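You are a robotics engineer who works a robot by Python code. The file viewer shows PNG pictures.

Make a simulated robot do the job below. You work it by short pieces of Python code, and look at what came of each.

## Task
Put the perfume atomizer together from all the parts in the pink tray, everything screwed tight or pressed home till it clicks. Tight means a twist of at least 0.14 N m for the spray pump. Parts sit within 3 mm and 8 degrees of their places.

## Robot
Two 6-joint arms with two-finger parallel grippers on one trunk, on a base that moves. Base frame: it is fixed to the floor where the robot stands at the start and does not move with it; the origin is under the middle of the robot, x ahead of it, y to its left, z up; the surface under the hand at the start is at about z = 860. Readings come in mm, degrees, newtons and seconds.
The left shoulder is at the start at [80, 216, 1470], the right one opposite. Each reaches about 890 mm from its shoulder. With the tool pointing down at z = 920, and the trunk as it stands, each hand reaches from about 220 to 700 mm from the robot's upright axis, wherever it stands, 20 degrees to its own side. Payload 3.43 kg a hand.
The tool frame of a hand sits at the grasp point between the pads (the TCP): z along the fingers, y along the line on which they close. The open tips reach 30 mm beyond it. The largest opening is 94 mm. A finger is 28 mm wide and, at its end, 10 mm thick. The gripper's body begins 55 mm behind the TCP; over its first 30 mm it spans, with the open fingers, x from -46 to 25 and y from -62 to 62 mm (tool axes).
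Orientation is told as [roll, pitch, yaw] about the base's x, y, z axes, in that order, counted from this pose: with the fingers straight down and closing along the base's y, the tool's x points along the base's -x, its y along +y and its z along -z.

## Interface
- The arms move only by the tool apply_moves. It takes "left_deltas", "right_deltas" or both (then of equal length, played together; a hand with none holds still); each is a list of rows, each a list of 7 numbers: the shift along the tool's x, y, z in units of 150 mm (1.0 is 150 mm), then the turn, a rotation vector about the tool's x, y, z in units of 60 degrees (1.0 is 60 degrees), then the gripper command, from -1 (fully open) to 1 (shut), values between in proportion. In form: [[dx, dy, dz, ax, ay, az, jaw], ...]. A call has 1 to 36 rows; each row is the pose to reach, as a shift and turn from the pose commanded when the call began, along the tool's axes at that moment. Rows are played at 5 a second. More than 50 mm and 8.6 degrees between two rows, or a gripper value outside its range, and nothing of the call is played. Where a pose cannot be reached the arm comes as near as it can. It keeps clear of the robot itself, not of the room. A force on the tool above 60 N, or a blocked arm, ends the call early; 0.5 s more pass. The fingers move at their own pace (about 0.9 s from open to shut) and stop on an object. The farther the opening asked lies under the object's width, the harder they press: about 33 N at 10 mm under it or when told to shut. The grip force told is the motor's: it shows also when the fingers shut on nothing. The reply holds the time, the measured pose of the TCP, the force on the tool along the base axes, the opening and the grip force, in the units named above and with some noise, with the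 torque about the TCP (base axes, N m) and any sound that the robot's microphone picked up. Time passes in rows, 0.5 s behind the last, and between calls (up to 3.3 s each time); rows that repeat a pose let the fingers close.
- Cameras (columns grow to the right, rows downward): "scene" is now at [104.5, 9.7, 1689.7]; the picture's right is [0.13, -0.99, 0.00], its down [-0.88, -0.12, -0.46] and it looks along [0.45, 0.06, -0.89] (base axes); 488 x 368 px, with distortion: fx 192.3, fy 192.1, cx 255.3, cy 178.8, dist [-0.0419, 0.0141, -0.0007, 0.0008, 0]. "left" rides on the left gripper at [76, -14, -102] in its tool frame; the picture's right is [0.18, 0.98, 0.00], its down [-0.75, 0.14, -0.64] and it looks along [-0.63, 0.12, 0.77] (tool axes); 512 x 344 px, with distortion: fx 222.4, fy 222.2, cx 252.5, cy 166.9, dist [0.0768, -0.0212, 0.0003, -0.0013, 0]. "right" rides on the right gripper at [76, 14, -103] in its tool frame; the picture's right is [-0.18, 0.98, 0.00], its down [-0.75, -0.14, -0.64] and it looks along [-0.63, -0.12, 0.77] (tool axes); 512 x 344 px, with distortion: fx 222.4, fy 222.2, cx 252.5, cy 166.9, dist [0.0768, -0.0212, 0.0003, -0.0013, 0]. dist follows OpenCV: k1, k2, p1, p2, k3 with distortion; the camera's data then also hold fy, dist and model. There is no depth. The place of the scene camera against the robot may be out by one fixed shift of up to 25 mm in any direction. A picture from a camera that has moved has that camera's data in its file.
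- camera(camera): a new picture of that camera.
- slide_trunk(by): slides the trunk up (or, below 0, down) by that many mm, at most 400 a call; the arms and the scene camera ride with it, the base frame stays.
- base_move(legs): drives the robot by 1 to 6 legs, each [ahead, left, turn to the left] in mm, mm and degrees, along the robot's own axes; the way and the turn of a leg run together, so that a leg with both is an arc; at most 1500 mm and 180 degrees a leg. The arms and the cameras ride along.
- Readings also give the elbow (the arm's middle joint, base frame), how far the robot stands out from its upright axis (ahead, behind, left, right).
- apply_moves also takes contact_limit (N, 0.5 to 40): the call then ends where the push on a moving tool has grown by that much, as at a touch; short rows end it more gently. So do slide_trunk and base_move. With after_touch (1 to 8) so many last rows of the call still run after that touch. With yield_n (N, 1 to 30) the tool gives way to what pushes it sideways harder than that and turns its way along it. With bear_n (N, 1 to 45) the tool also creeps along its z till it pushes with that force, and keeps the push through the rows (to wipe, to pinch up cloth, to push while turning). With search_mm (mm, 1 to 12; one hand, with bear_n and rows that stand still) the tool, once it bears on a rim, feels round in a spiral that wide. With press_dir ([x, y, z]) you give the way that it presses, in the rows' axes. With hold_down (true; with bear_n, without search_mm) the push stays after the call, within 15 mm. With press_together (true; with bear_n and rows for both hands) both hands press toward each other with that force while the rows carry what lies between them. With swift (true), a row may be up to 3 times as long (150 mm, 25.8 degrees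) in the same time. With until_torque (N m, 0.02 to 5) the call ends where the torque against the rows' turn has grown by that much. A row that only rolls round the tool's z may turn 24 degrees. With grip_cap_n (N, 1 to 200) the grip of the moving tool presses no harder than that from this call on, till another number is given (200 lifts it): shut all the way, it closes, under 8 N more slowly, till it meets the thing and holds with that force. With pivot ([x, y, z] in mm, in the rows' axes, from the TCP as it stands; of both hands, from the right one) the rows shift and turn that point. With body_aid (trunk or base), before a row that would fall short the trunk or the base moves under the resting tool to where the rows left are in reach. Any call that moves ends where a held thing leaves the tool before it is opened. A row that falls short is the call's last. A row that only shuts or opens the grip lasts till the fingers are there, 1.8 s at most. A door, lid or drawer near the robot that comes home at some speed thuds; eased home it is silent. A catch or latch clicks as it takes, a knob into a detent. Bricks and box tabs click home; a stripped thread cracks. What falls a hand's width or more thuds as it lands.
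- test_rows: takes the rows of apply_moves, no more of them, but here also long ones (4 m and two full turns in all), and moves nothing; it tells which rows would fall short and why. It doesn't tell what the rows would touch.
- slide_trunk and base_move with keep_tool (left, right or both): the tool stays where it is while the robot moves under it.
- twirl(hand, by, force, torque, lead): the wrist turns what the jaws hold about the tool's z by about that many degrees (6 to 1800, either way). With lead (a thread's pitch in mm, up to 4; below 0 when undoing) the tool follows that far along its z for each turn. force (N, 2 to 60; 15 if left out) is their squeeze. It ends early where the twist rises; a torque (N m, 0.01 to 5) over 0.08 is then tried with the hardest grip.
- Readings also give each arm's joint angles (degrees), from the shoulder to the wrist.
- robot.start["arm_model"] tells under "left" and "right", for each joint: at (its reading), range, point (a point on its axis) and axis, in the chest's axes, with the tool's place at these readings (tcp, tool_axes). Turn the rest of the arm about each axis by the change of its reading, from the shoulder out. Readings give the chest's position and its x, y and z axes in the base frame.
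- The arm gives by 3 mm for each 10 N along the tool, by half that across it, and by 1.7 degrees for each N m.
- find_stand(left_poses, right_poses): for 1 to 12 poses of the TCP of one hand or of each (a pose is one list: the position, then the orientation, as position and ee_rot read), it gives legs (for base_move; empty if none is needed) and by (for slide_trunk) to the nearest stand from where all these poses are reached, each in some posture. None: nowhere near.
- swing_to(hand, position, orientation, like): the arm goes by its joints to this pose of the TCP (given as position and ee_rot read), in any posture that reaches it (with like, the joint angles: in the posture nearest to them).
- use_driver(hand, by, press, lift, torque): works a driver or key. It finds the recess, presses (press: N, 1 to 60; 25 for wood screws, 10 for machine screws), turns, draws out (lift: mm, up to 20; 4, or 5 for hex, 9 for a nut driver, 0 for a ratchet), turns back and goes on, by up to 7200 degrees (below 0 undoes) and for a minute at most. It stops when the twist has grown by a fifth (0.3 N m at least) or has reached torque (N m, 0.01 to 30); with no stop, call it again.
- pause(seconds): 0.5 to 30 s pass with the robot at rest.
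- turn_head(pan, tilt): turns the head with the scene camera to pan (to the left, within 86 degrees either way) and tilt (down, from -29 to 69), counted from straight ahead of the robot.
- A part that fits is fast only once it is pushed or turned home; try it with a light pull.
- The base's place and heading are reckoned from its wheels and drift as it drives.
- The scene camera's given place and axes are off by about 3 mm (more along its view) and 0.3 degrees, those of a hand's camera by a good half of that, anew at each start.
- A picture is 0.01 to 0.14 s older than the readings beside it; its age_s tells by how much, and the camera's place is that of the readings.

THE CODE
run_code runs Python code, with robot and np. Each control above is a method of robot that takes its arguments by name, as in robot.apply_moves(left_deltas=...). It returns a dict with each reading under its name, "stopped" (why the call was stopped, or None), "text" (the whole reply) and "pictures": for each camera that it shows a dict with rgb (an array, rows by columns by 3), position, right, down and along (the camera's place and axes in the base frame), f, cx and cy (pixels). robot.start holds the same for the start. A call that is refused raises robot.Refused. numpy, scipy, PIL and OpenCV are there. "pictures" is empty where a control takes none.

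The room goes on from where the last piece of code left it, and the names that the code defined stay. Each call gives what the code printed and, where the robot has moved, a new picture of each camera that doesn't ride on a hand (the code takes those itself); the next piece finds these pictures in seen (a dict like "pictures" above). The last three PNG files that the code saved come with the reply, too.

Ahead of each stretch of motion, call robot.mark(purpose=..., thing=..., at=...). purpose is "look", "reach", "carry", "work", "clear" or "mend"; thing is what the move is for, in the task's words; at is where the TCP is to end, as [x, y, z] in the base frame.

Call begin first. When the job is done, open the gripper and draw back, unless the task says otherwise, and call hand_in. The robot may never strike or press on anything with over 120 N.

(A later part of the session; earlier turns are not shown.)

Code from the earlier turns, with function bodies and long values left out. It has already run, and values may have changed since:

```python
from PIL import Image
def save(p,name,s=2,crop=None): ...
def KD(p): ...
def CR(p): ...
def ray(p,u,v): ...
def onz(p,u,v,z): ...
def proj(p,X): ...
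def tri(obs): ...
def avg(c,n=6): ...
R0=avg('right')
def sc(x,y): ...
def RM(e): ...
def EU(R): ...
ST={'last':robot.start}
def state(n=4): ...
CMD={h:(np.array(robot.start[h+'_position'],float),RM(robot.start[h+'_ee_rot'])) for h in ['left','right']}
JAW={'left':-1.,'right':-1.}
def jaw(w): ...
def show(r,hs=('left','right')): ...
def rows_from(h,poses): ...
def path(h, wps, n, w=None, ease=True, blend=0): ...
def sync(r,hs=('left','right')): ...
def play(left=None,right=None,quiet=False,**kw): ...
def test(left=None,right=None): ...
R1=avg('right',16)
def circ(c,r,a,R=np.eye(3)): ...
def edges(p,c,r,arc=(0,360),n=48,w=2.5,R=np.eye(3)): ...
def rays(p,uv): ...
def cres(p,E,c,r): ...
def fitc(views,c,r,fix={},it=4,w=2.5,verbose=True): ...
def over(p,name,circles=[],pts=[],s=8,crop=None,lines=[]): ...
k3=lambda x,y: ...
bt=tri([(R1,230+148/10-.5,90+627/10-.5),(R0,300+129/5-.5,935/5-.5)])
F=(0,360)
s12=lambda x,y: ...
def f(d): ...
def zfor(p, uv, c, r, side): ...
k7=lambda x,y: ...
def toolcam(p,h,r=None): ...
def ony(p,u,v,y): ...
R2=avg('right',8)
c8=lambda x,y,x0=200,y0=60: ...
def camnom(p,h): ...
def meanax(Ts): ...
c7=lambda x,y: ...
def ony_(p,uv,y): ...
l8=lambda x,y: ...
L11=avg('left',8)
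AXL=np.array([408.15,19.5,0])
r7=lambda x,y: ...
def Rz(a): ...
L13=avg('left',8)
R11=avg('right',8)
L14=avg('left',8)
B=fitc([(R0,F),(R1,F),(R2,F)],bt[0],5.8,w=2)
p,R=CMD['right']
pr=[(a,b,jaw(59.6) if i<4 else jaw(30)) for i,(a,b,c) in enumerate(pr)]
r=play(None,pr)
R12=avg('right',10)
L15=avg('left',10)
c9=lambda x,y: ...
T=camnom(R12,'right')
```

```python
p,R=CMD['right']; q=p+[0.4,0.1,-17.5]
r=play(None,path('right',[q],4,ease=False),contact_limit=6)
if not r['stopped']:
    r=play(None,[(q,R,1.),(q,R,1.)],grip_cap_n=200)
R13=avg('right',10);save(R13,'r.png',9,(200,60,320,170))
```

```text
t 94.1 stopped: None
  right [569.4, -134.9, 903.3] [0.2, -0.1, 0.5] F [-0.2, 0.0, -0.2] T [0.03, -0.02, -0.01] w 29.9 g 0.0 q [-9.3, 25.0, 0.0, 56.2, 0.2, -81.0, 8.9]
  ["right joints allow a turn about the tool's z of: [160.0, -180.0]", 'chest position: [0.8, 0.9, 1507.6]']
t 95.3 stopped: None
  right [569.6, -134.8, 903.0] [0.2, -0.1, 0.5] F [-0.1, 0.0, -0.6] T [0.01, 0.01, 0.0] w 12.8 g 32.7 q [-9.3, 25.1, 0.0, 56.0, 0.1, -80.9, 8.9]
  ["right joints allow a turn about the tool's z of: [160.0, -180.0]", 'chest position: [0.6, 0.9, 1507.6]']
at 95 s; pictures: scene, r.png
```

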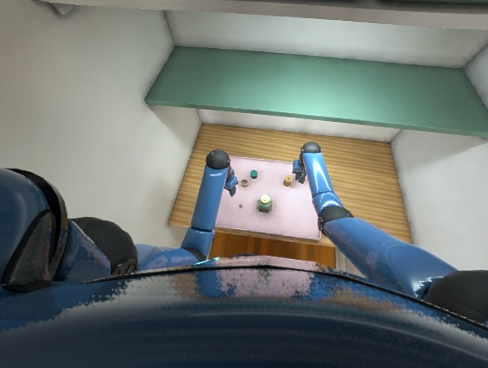

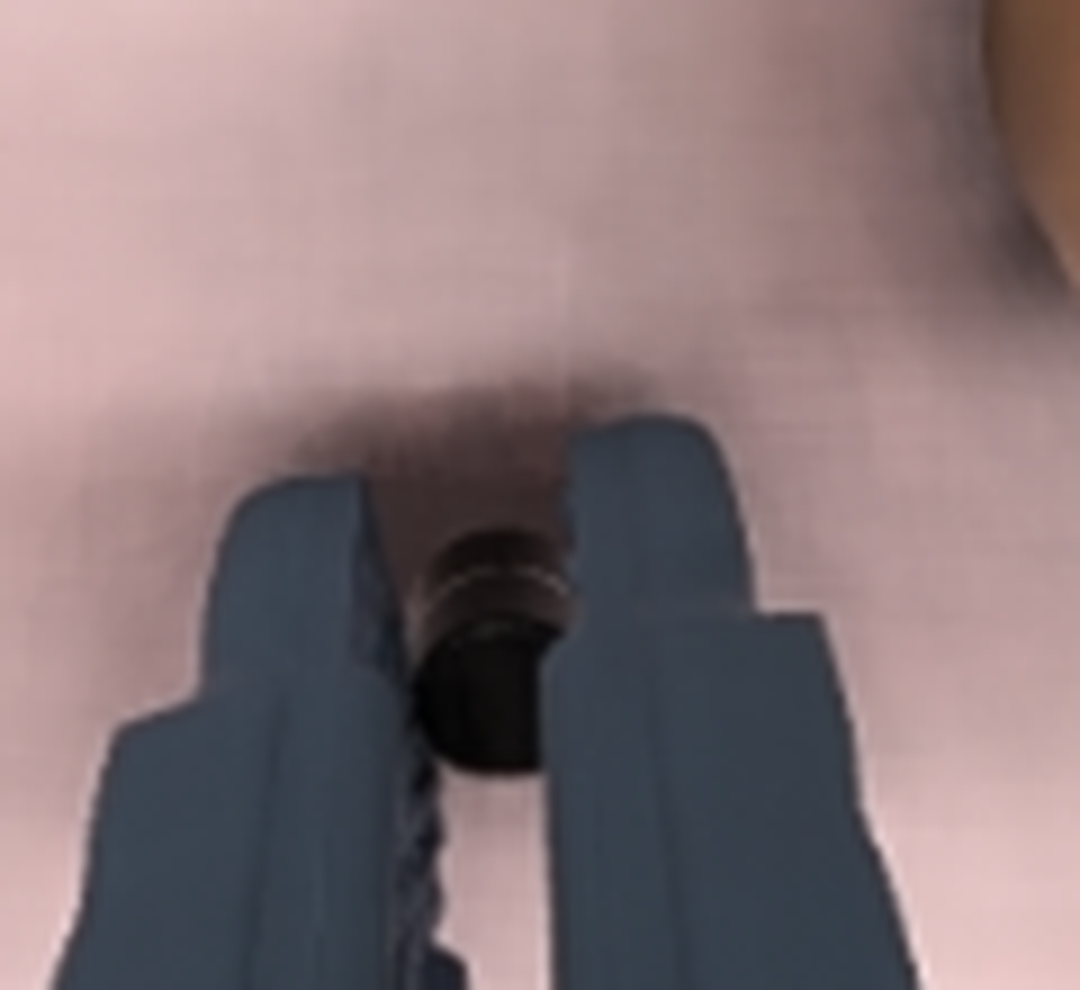

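```python
T13=camnom(R13,'right')
for z in [18,19,20]:
    b=fitc([(T13,(130,260))],onz(T13,*c9(497,697),z),6.6,fix={2:z,3:6.6},w=1.5,verbose=False)
    print(b.round(2),'base z',zfor(T13,c9(497,528),b,b[3],-1).round(1))
T11=camnom(R11,'right');c=fitc([(T11,F)],[0,1.5,9],19.7,fix={3:19.7},w=4)
c11=fitc([(R11,F)],[408,21,956],19.7,fix={3:19.7},w=4)
print(onz(R11,*r7(461,908),c11[2]+14))
p,R=CMD['right']
pr=path('right',[(p[0]-3,p[1],985),(470,-40,1016),(407.3,20.3,1011)],15,blend=25)
print(np.array([a for a,b,c in pr]).round());test(None,pr)
robot.mark(purpose='carry',thing='spray button',at=[407.3,20.3,1011])
r=play(None,pr)
R14=avg('right',12);L16=avg('left',10)
save(R14,'r.png',9,(200,60,320,170));save(L16,'l.png',8,(0,100,120,230))
```

```text
[ 0.76  1.82 18.    6.6 ] base z 30.8
[ 0.09  1.7  19.    6.6 ] base z 32.1
[-0.59  1.57 20.    6.6 ] base z 33.4
[ 1.52  1.56  8.07 19.7 ] rms 0.3 [44]
[405.38  21.86 954.46  19.7 ] rms 0.32 [45]
[405.36347672  21.98738112 968.45563449]
[[ 5.680e+02 -1.360e+02  9.170e+02]
 [ 5.680e+02 -1.360e+02  9.320e+02]
 [ 5.670e+02 -1.360e+02  9.510e+02]
 [ 5.650e+02 -1.340e+02  9.710e+02]
 [ 5.570e+02 -1.270e+02  9.850e+02]
 [ 5.420e+02 -1.120e+02  9.930e+02]
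 [ 5.240e+02 -9.400e+01  9.980e+02]
 [ 5.070e+02 -7.700e+01  1.004e+03]
 [ 4.890e+02 -5.900e+01  1.010e+03]
 [ 4.720e+02 -4.300e+01  1.014e+03]
 [ 4.560e+02 -2.700e+01  1.015e+03]
 [ 4.410e+02 -1.200e+01  1.014e+03]
 [ 4.270e+02  1.000e+00  1.013e+03]
 [ 4.160e+02  1.200e+01  1.012e+03]
 [ 4.070e+02  2.000e+01  1.011e+03]]
every row is in reach
t 98.7 stopped: None
  right [406.5, 19.3, 1011.2] [0.1, -0.1, 0.5] F [-0.6, 0.7, 0.3] T [-0.01, 0.05, 0.0] w 12.8 g 33.2 q [-35.6, 8.1, 0.0, 99.7, 0.0, -107.6, 35.2]
  ["right joints allow a turn about the tool's z of: [130.0, -200.0]", 'chest position: [-0.2, -0.1, 1507.5]']
at 99 s; pictures: scene, r.png, l.png
```

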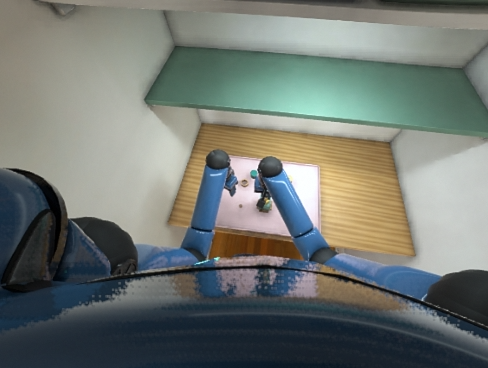

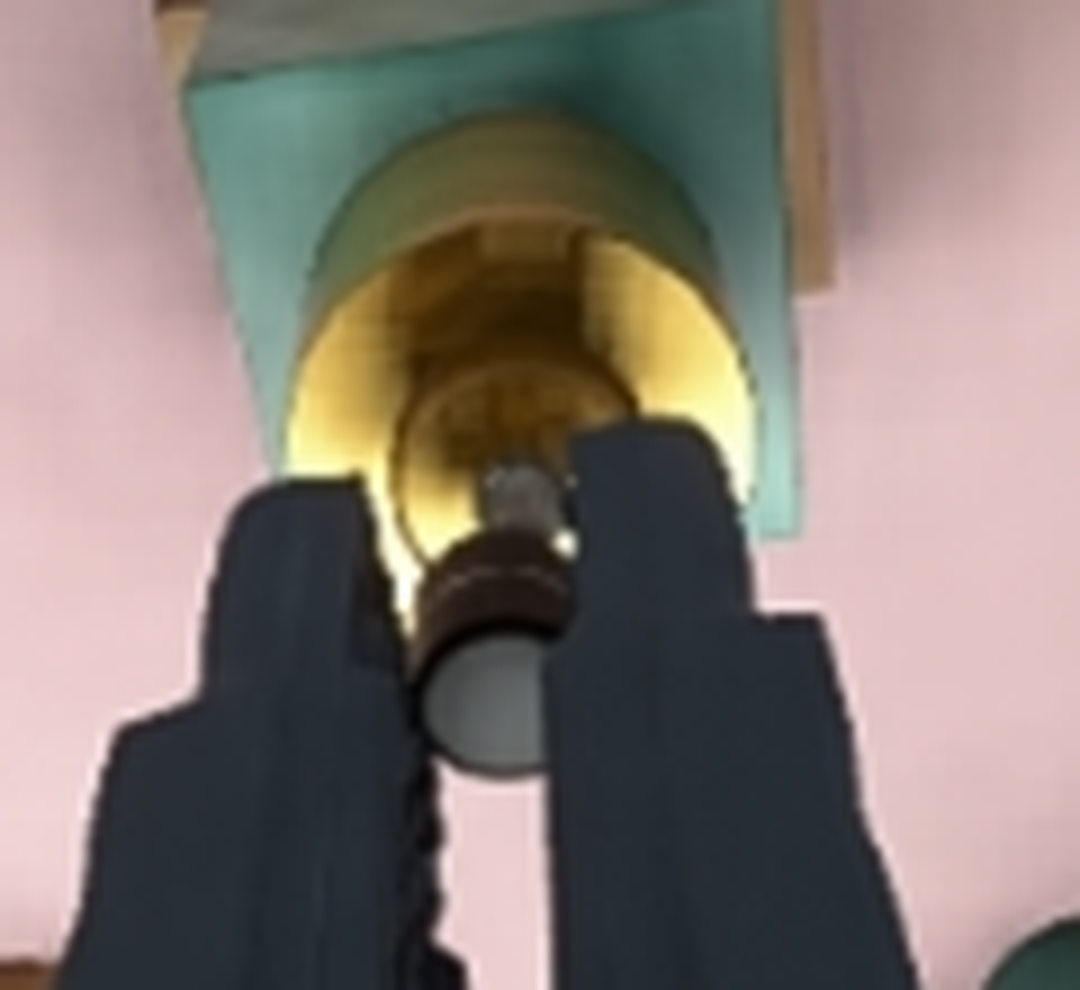

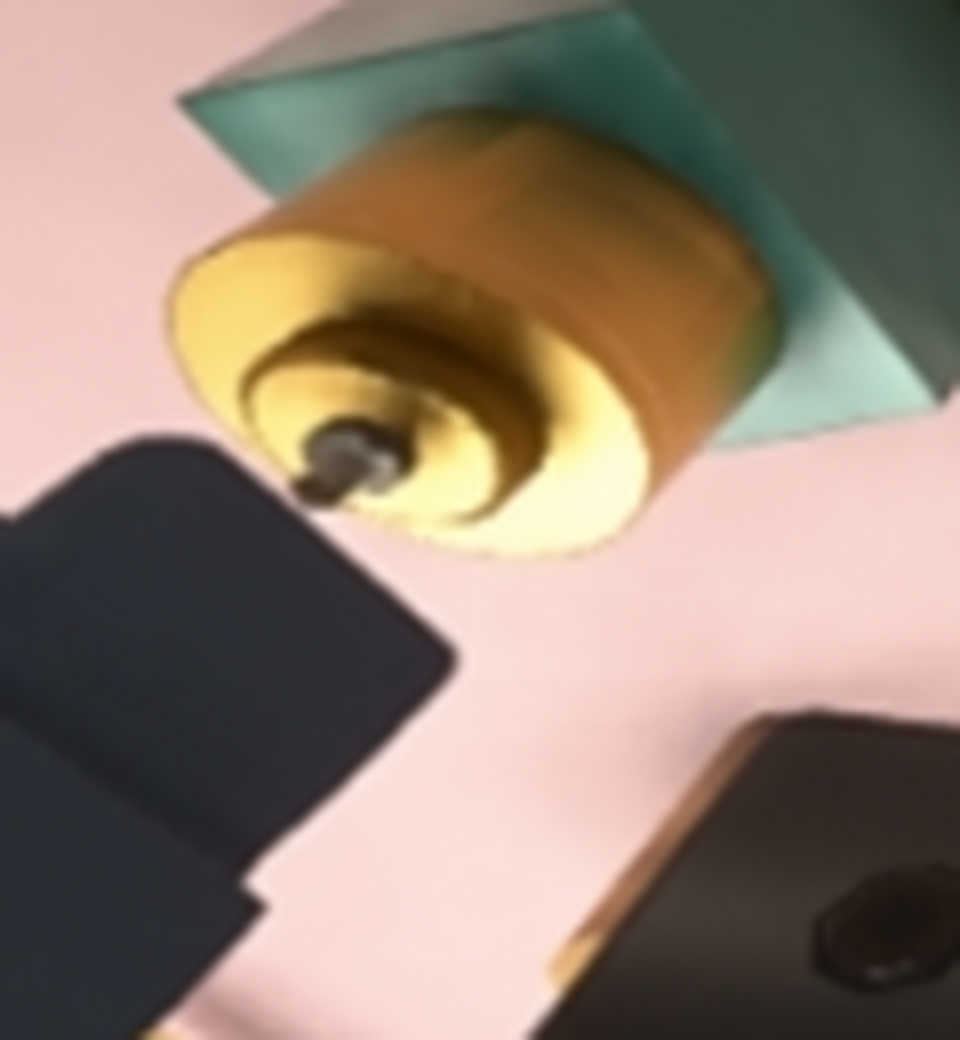

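```python
T14=camnom(R14,'right')
print(R14['position'],R13['position'],R12['position'])
cc=fitc([(T14,(-100,100))],[0,2.5,55],19.6,fix={3:19.6},w=3)
for z in [53,54,55,56,57]:
    c=fitc([(T14,(-100,100))],cc[:3],19.6,fix={2:z},w=2,verbose=False); print(c.round(2),'ring top',onz(T14,*c9(521,500),z-9).round(2))
for z in [32,33,34]:
    b=fitc([(T14,(-60,60))],[0.1-(z-32)*.53,1.7,z],6.6,fix={2:z,3:6.6},w=1.5)
for z in [19,20,21]:
    b=fitc([(T14,(150,330))],[0.1-(z-19)*.6,1.7,z],6.6,fix={2:z,3:6.6},w=1.5)
over(T14,'r.png',[cc,b],s=10)
# finger silhouette in the left camera: long edges of the near finger
for nm,p,pts in [('L11',L11,[(560,160),(440,262),(800,390),(700,482)]),('L16',L16,[(110,452),(30,510),(440,685),(255,860)])]:
    w={'L11':19.6,'L16':6.4}[nm]
    print(nm,[ony(p,*l8(*uv),19.8+w+(0 if i<2 else 10)).round(1) for i,uv in enumerate(pts)])
```

```text
[ 330.6   31.5 1110.6] [ 492.8 -123.3 1005.2] [ 493.3 -123.1 1022.5]
[ 0.5   3.65 56.18 19.6 ] rms 0.21 [44]
[ 2.03  3.85 53.   19.19] ring top [ 2.58  3.86 44.  ]
[ 1.45  3.76 54.   19.39] ring top [ 2.09  3.79 45.  ]
[ 0.97  3.7  55.   19.51] ring top [ 1.59  3.72 46.  ]
[ 0.5   3.63 56.   19.64] ring top [ 1.09  3.65 47.  ]
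[3.000e-02 3.570e+00 5.700e+01 1.976e+01] ring top [ 0.59  3.58 48.  ]
[ 0.1   1.77 32.    6.6 ] rms 0.19 [47]
[-0.4   1.67 33.    6.6 ] rms 0.2 [47]
[-0.91  1.56 34.    6.6 ] rms 0.2 [48]
[-0.3   1.47 19.    6.6 ] rms 0.25 [25]
[-1.38  2.45 20.    6.6 ] rms 0.26 [39]
[-2.05  2.3  21.    6.6 ] rms 0.25 [40]
L11 [array([392.2,  39.4, 942.5]), array([393. ,  39.4, 960.8]), array([418.7,  49.4, 949.1]), array([417.8,  49.4, 966.2])]
L16 [array([393.9,  26.2, 984.7]), array([394. ,  26.2, 992.3]), array([420.3,  36.2, 988.9]), array([ 419.7,   36.2, 1009.5])]
at 99 s; pictures: r.png
```

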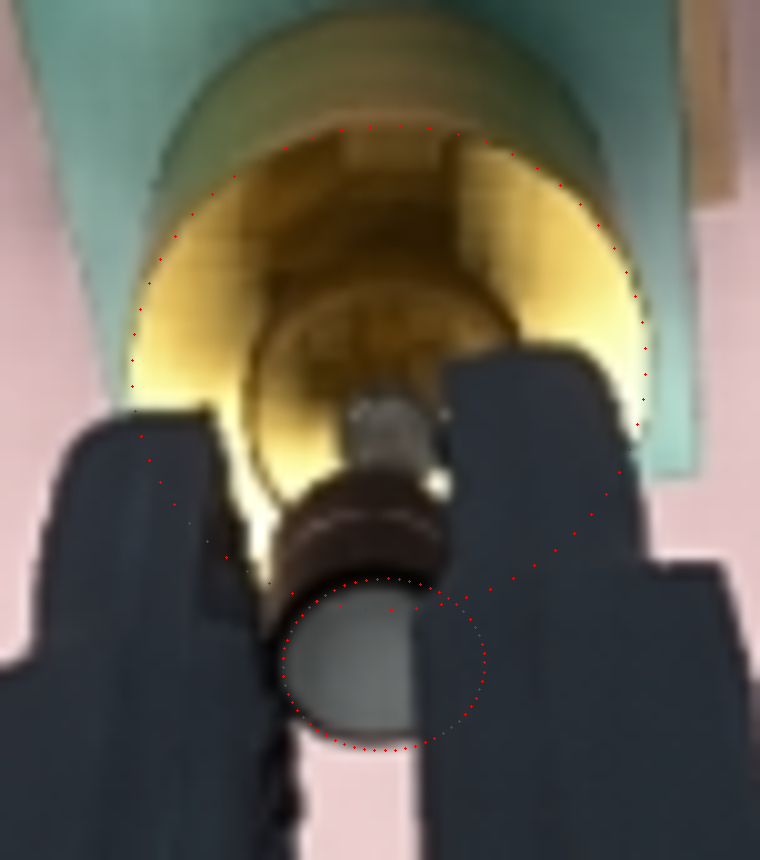

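```python
p,R=CMD['right']; q=p+[-1.1,1.95,0]; QB=q.copy()
robot.mark(purpose='carry',thing='spray button onto the stem',at=[q[0],q[1],998])
rows=[(q+[0,0,-d],R,1.) for d in [1,3,5,6.5,8,9.5,11,12.5,14,15.5]]
r=play(None,rows,contact_limit=3)
R15=avg('right',12);L17=avg('left',10)
save(R15,'r.png',9,(200,60,320,170));save(L17,'l.png',8,(0,100,120,230));print(R15['position'])
```

```text
t 100.5 stopped: stopped in row 7 (right hand): the force on the tool changed by as much as was asked; the commanded pose now lies on the row's line, as far along as the tool got
  right [405.4, 21.8, 1004.0] [0.1, 0.0, 0.5] F [-0.2, -1.0, -0.4] T [0.02, 0.01, 0.0] w 12.8 g 33.1 q [-35.9, 7.9, 0.0, 98.8, 0.1, -106.6, 35.6]
  ["right joints allow a turn about the tool's z of: [130.0, -200.0]", 'chest position: [0.1, -0.1, 1507.4]', "stopped in row 7 (right hand): the force on the tool changed by as much as was asked; the commanded pose now lies on the row's line, as far along as the tool got"]
[ 329.1   34.1 1104.8]
at 101 s; pictures: scene, r.png, l.png
```

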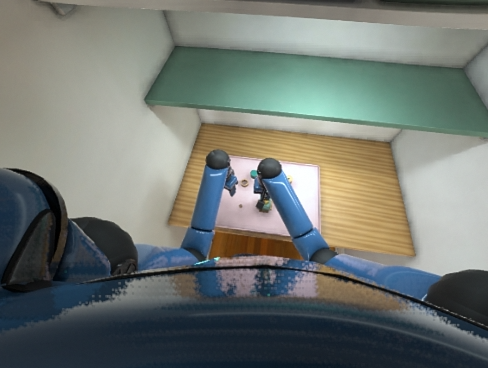

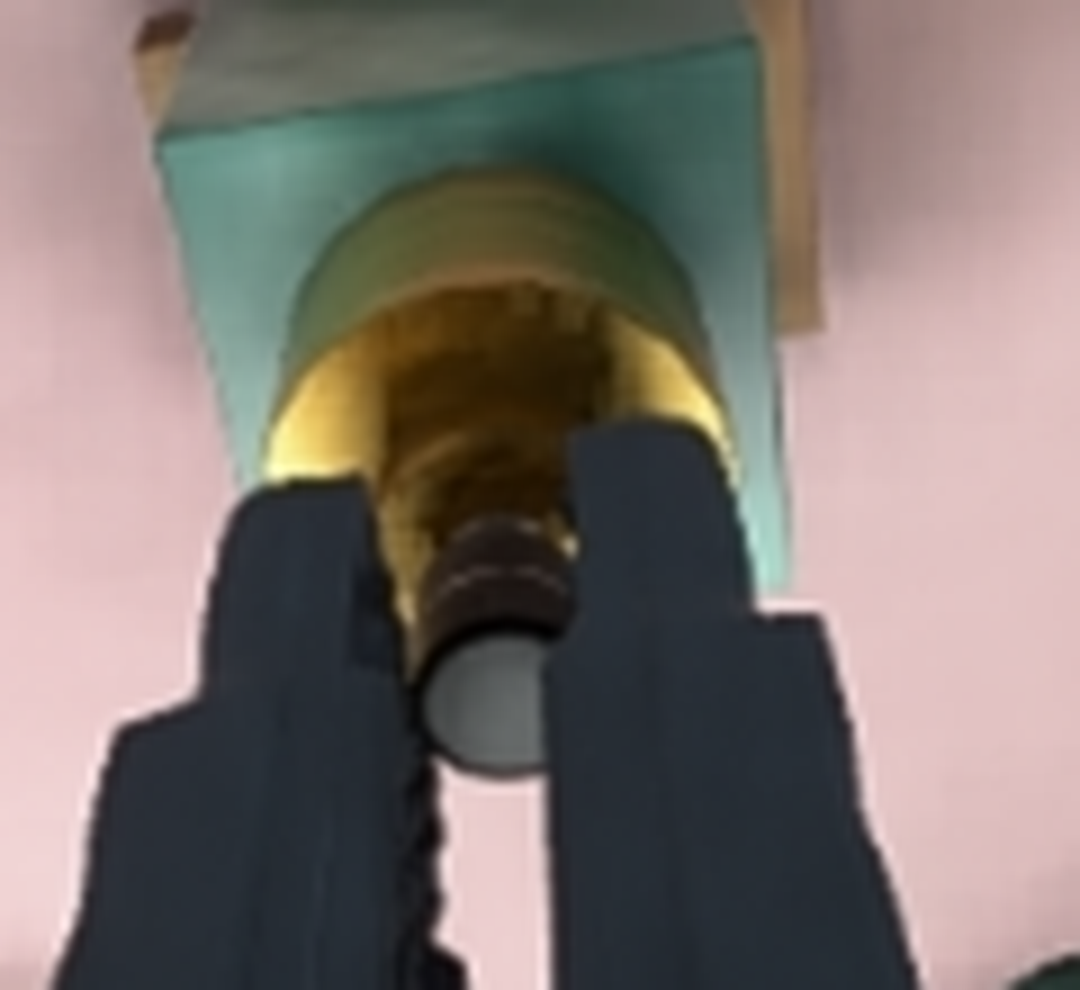

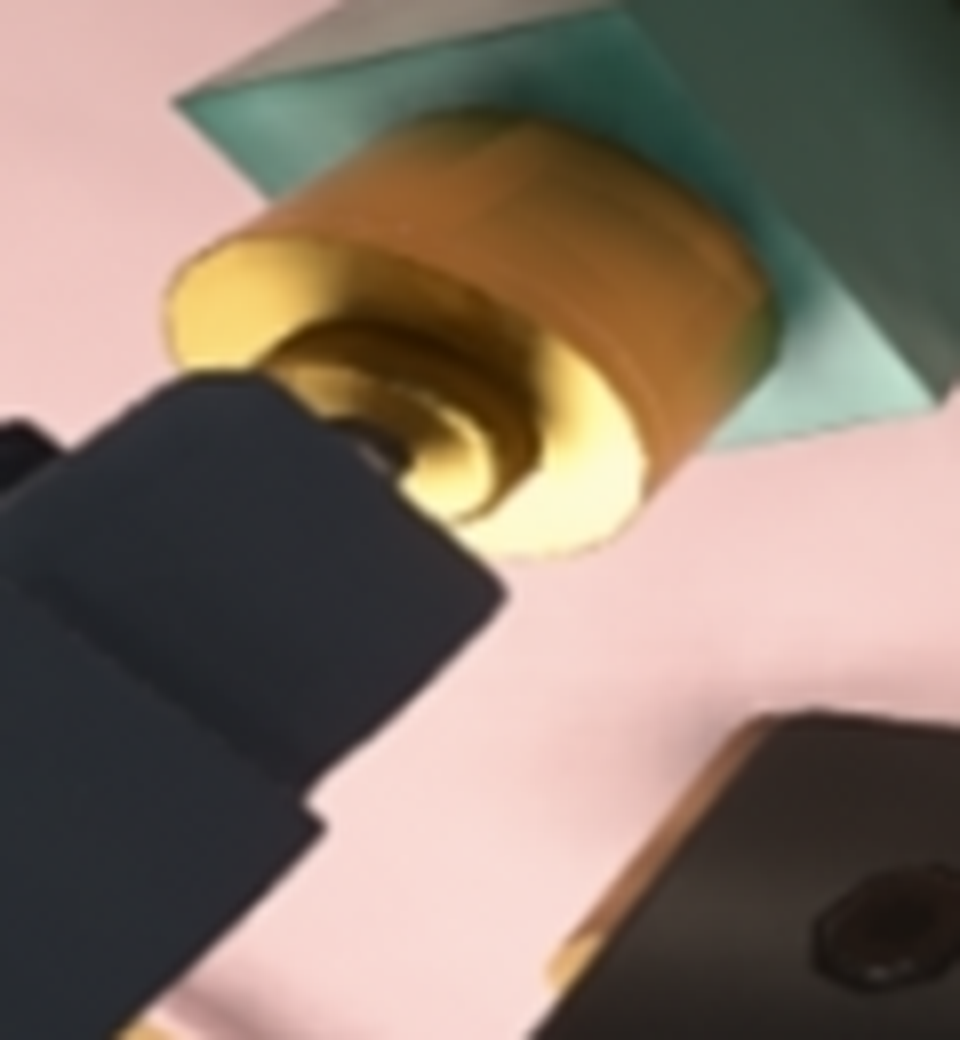

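```python
T15=camnom(R15,'right')
for z in [47,48,49,50]:
    c=fitc([(T15,(-70,70))],[0.3-(z-49)*.5,1.7,z],19.6,fix={2:z,3:19.6},w=2.5,verbose=False)
    cb=fitc([(T15,(-70,70))],[c[0],c[1],z+27],19.6,fix={2:z+27,3:19.6},w=2.5,verbose=False)
    print(c.round(2),cb.round(2),'button at z',z-14.5,round(0.1-(z-14.5-32)*.505,2))
for nm,p,pts in [('L16',L16,[(110,452),(30,510),(440,685),(255,860),(300,507),(420,617)]),('L17',L17,[(165,385),(85,443),(492,620),(320,785),(300,395),(470,550)])]:
    y0={'L16':17.85,'L17':19.8}[nm]
    print(nm,[ony(p,*l8(*uv),y0+6.4+(0 if i<2 else 10)).round(1) for i,uv in enumerate(pts)])
over(T15,'r.png',[c,cb],s=10)
```

```text
[-0.49  1.62 47.   19.6 ] [-0.39  1.56 74.   19.6 ] button at z 32.5 -0.15
[-0.84  1.54 48.   19.6 ] [-0.68  1.5  75.   19.6 ] button at z 33.5 -0.66
[-1.19  1.46 49.   19.6 ] [-0.97  1.45 76.   19.6 ] button at z 34.5 -1.16
[-1.54  1.4  50.   19.6 ] [-1.27  1.36 77.   19.6 ] button at z 35.5 -1.67
L16 [array([394.5,  24.2, 983.3]), array([394.5,  24.2, 991.1]), array([421.2,  34.2, 987.5]), array([ 420.7,   34.2, 1008.4]), array([403. ,  34.2, 983.5]), array([415.9,  34.2, 983.9])]
L17 [array([392.5,  26.2, 977.1]), array([392.6,  26.2, 985.3]), array([419.7,  36.2, 980.9]), array([ 419.3,   36.2, 1001.8]), array([395.9,  36.2, 977.3]), array([414. ,  36.2, 977.3])]
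at 101 s; pictures: r.png
```

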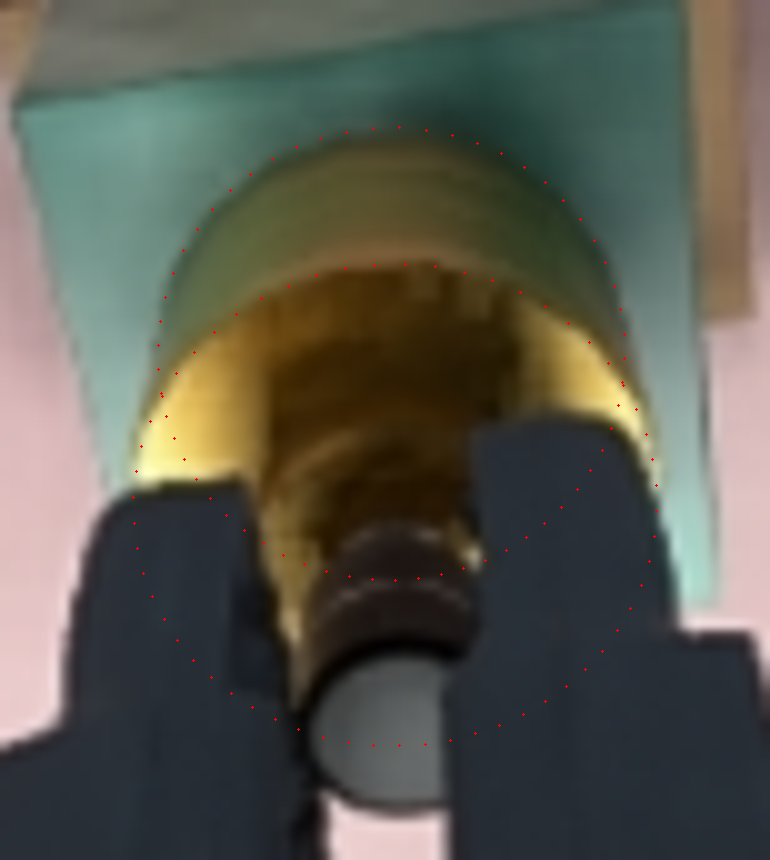

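```python
robot.mark(purpose='work',thing='spray button',at=[406,21.8,998])
r=robot.apply_moves(right_deltas=[[0,0,0,0,0,0,1.]]*4,bear_n=20,search_mm=2);ST['last']=r;show(r,['right'])
R16=avg('right',12);L18=avg('left',10)
save(R16,'r.png',9,(200,60,320,170));save(L18,'l.png',8,(0,100,120,230));print(R16['position'])
```

```text
t 103.4 stopped: stopped in row 4 (right hand): it sank and bears again, or is held from two sides; the commanded pose is now the measured one
  right [406.1, 20.4, 999.1] [0.4, -0.5, 0.4] F [-1.6, -1.5, 0.2] T [0.02, 0.07, 0.01] w 12.8 g 33.1 q [-35.9, 7.6, 0.0, 98.3, 0.0, -105.3, 35.5]
  ["right joints allow a turn about the tool's z of: [130.0, -200.0]", 'the right tool went since the first touch: [1.0, -0.2, -3.6]', 'chest position: [0.2, -0.4, 1507.2]', 'heard: snap', 'stopped in row 4 (right hand): it sank and bears again, or is held from two sides; the commanded pose is now the measured one']
[ 329.4   32.7 1100.2]
at 103 s; pictures: scene, r.png, l.png
```

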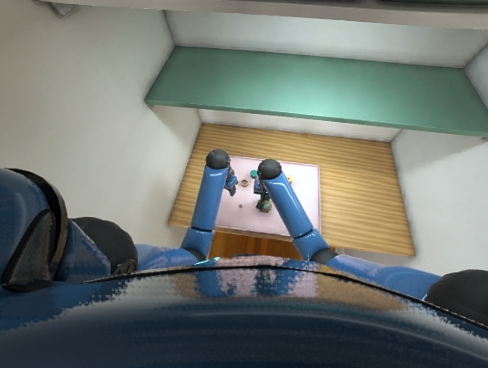

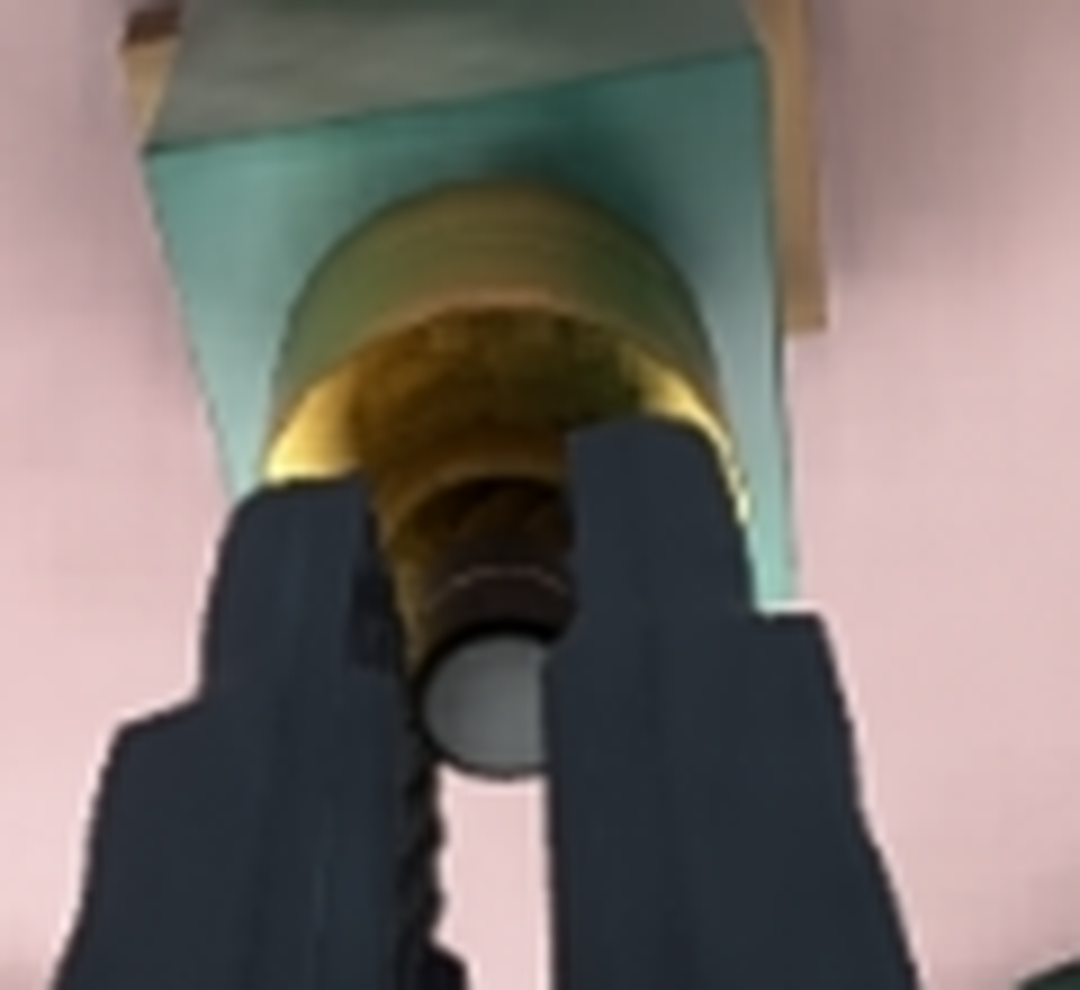

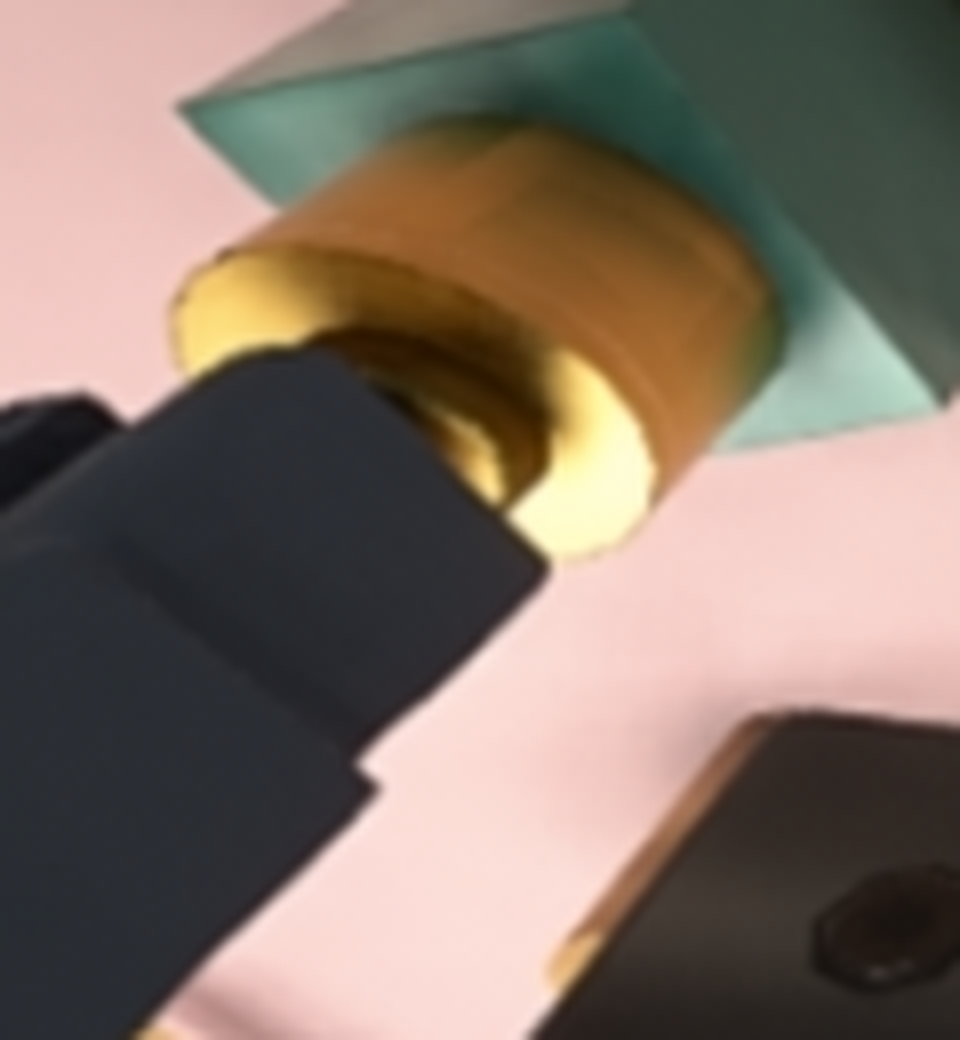

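```python
sync(r,['right']);p,R=CMD['right'];PB0=p.copy()
robot.mark(purpose='work',thing='spray button (light pull)',at=[p[0],p[1],p[2]+3])
r=play(None,[(p+[0,0,d],R,1.) for d in [1.5,3,3,3]],contact_limit=5)
R17=avg('right',8);L19=avg('left',8)
def sbs(ps,name,crop,s):
    ims=[np.array(Image.fromarray(p['rgb']).crop(crop).resize(((crop[2]-crop[0])*s,(crop[3]-crop[1])*s),Image.LANCZOS)) for p in ps]
    Image.fromarray(np.hstack(ims)).save(name)
sbs([L18,L19],'l.png',(0,60,150,200),5);sbs([R16,R17],'r.png',(200,40,320,170),6)
```

```text
t 104.3 stopped: None
  right [406.6, 20.3, 999.5] [0.4, -0.6, 0.4] F [0.0, -0.9, -4.6] T [-0.03, 0.03, -0.02] w 12.8 g 33.5 q [-35.9, 7.6, 0.0, 98.4, 0.0, -105.3, 35.5]
  ["right joints allow a turn about the tool's z of: [130.0, -200.0]", 'chest position: [0.2, 0.6, 1507.4]']
at 104 s; pictures: scene, l.png, r.png
```

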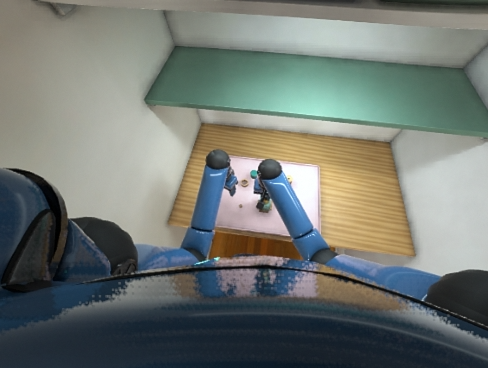

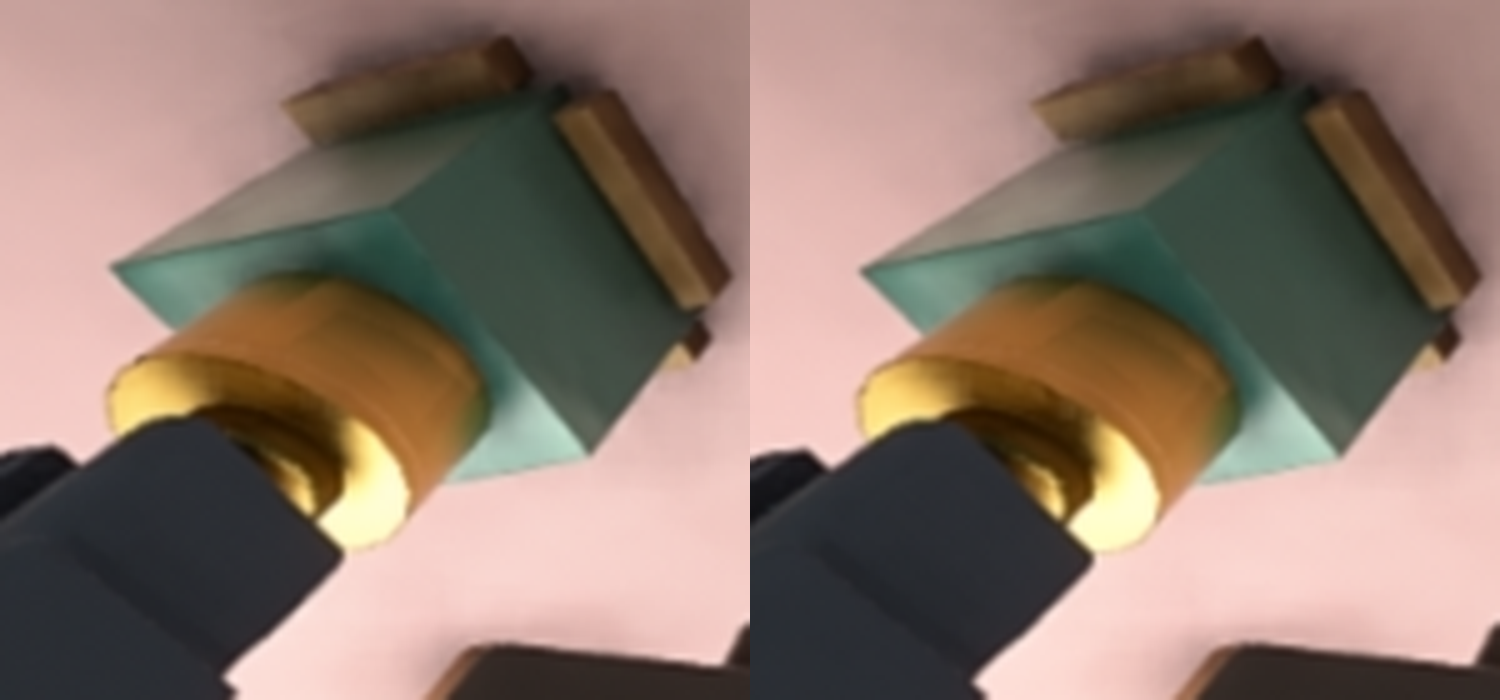

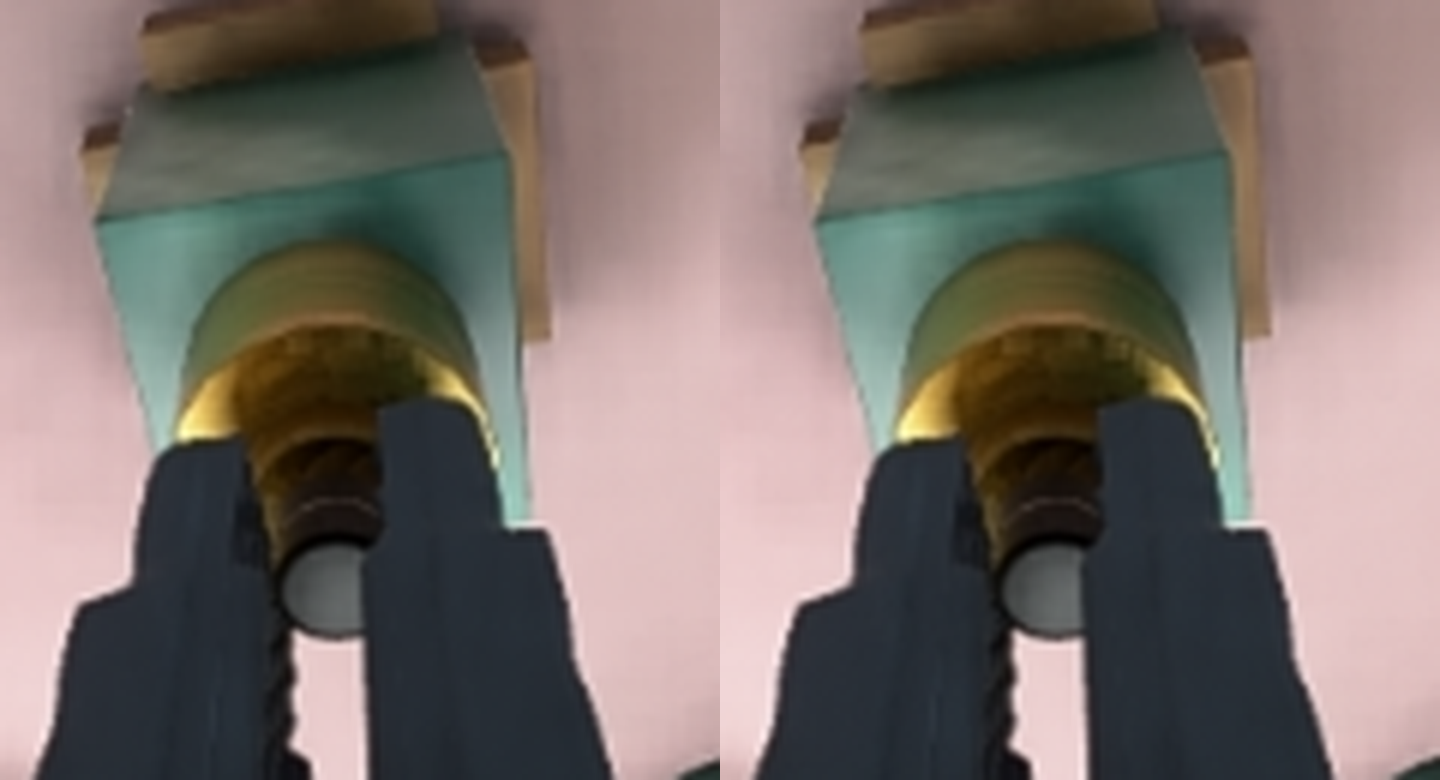

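```python
p,R=CMD['right']; q=PB0+[0,0,0.6]
robot.mark(purpose='clear',thing='spray button',at=[415,-145,1012])
r=play(None,[(q,R,1.),(q,R,jaw(36))])
R18=avg('right',8)
pr=path('right',[(q[0],q[1],1030),((415,-145,1012),(0,0,25))],12,blend=14)
pl=path('left',[(545,96,965),((555.2,90.3,913),(0,0,0))],12,w=56,blend=20)
print(np.array([a for a,b,c in pr]).round()[:6]);test(pl,pr)
save(R18,'r0.png',9,(200,60,320,170))
```

```text
t 105.4 stopped: None
  right [406.8, 21.0, 998.6] [0.4, -0.6, 0.4] F [-0.8, -0.2, -0.2] T [-0.03, -0.01, 0.01] w 36.0 g 0.1 q [-36.0, 7.7, 0.0, 98.0, 0.0, -105.1, 35.6]
  ["right joints allow a turn about the tool's z of: [130.0, -200.0]", 'chest position: [-0.1, 0.6, 1507.5]']
[[ 406.   20. 1010.]
 [ 406.   19. 1022.]
 [ 407.   10. 1028.]
 [ 408.   -7. 1027.]
 [ 409.  -27. 1025.]
 [ 410.  -47. 1023.]]
every row is in reach
at 105 s; pictures: scene, r0.png
```

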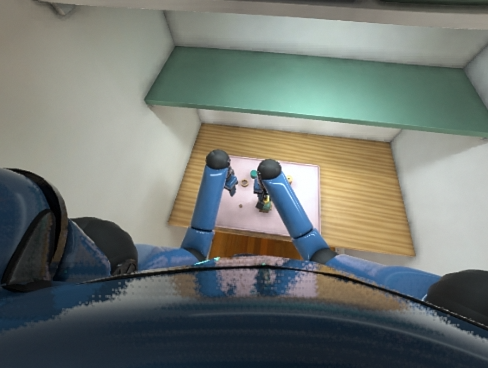

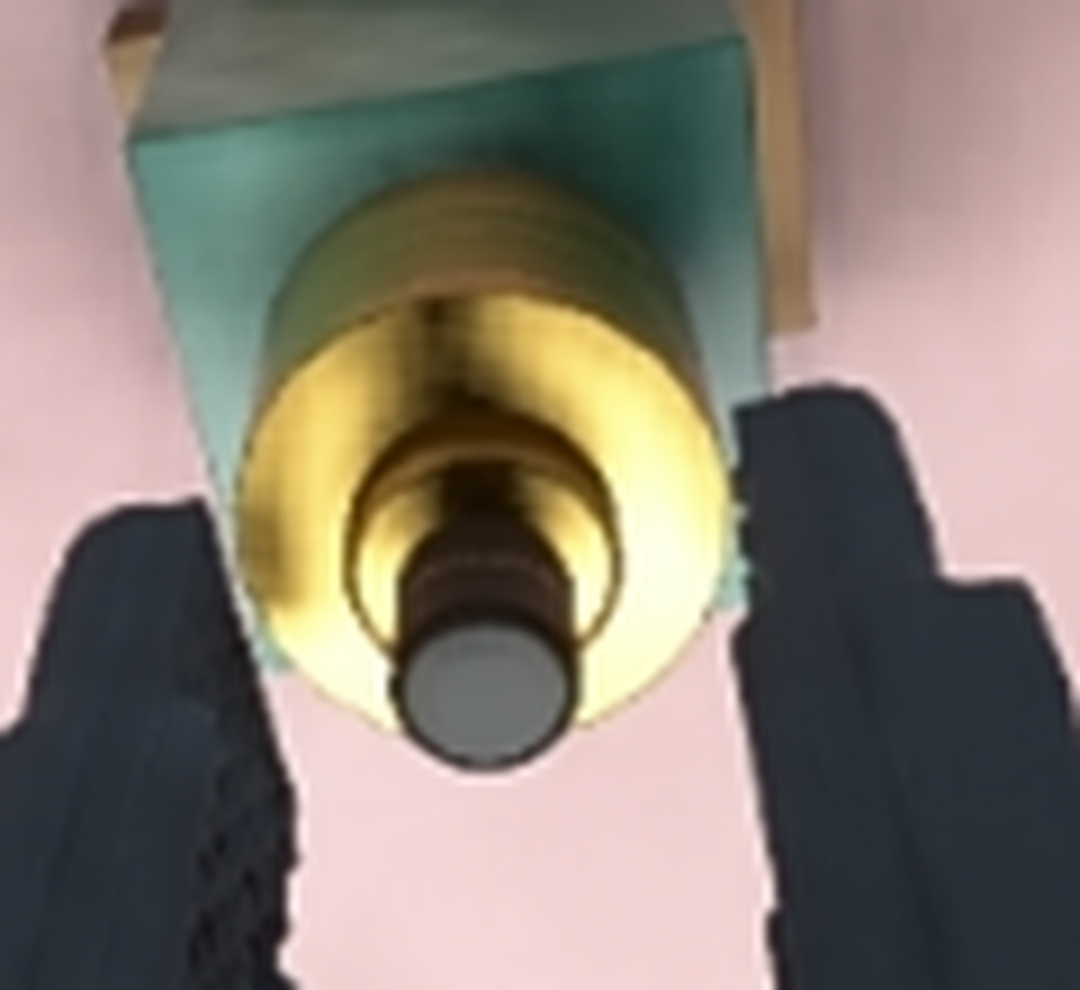

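```python
robot.mark(purpose='reach',thing='cap',at=[555.2,90.3,913])
r=play(pl,pr)
L20=avg('left',8);R19=avg('right',10)
save(L20,'l.png',7,(185,70,325,200));save(R19,'r.png',8,(392,90,512,220))
T=camnom(L20,'left')
for z in [12,13,14]: fitc([(T,F)],[0,0,z],17.5,fix={2:z},w=4)
print(L20['position'])
```

```text
t 108.3 stopped: None
  left [555.2, 88.4, 914.6] [-0.2, 0.3, 0.3] F [0.3, 0.4, 0.0] T [0.03, 0.02, 0.0] w 56.2 g 0.1 q [-14.8, 24.0, 0.0, 59.5, 0.2, -83.7, 15.0]
  right [416.5, -144.0, 1011.1] [0.1, 0.0, 24.9] F [0.4, -0.8, -0.7] T [0.0, -0.02, -0.02] w 36.0 g 0.3 q [-12.0, -0.9, 0.0, 110.6, 0.1, -109.6, -13.0]
  ["left joints allow a turn about the tool's z of: [180.0, -150.0]", "right joints allow a turn about the tool's z of: [180.0, -160.0]", 'chest position: [-0.1, 0.6, 1507.5]']
[-0.16  0.13 12.   17.44] rms 0.16 [47]
[-0.83  0.25 13.   17.59] rms 0.17 [47]
[-1.5   0.37 14.   17.75] rms 0.17 [47]
[ 479.6   76.6 1017.9]
at 108 s; pictures: scene, l.png, r.png
```

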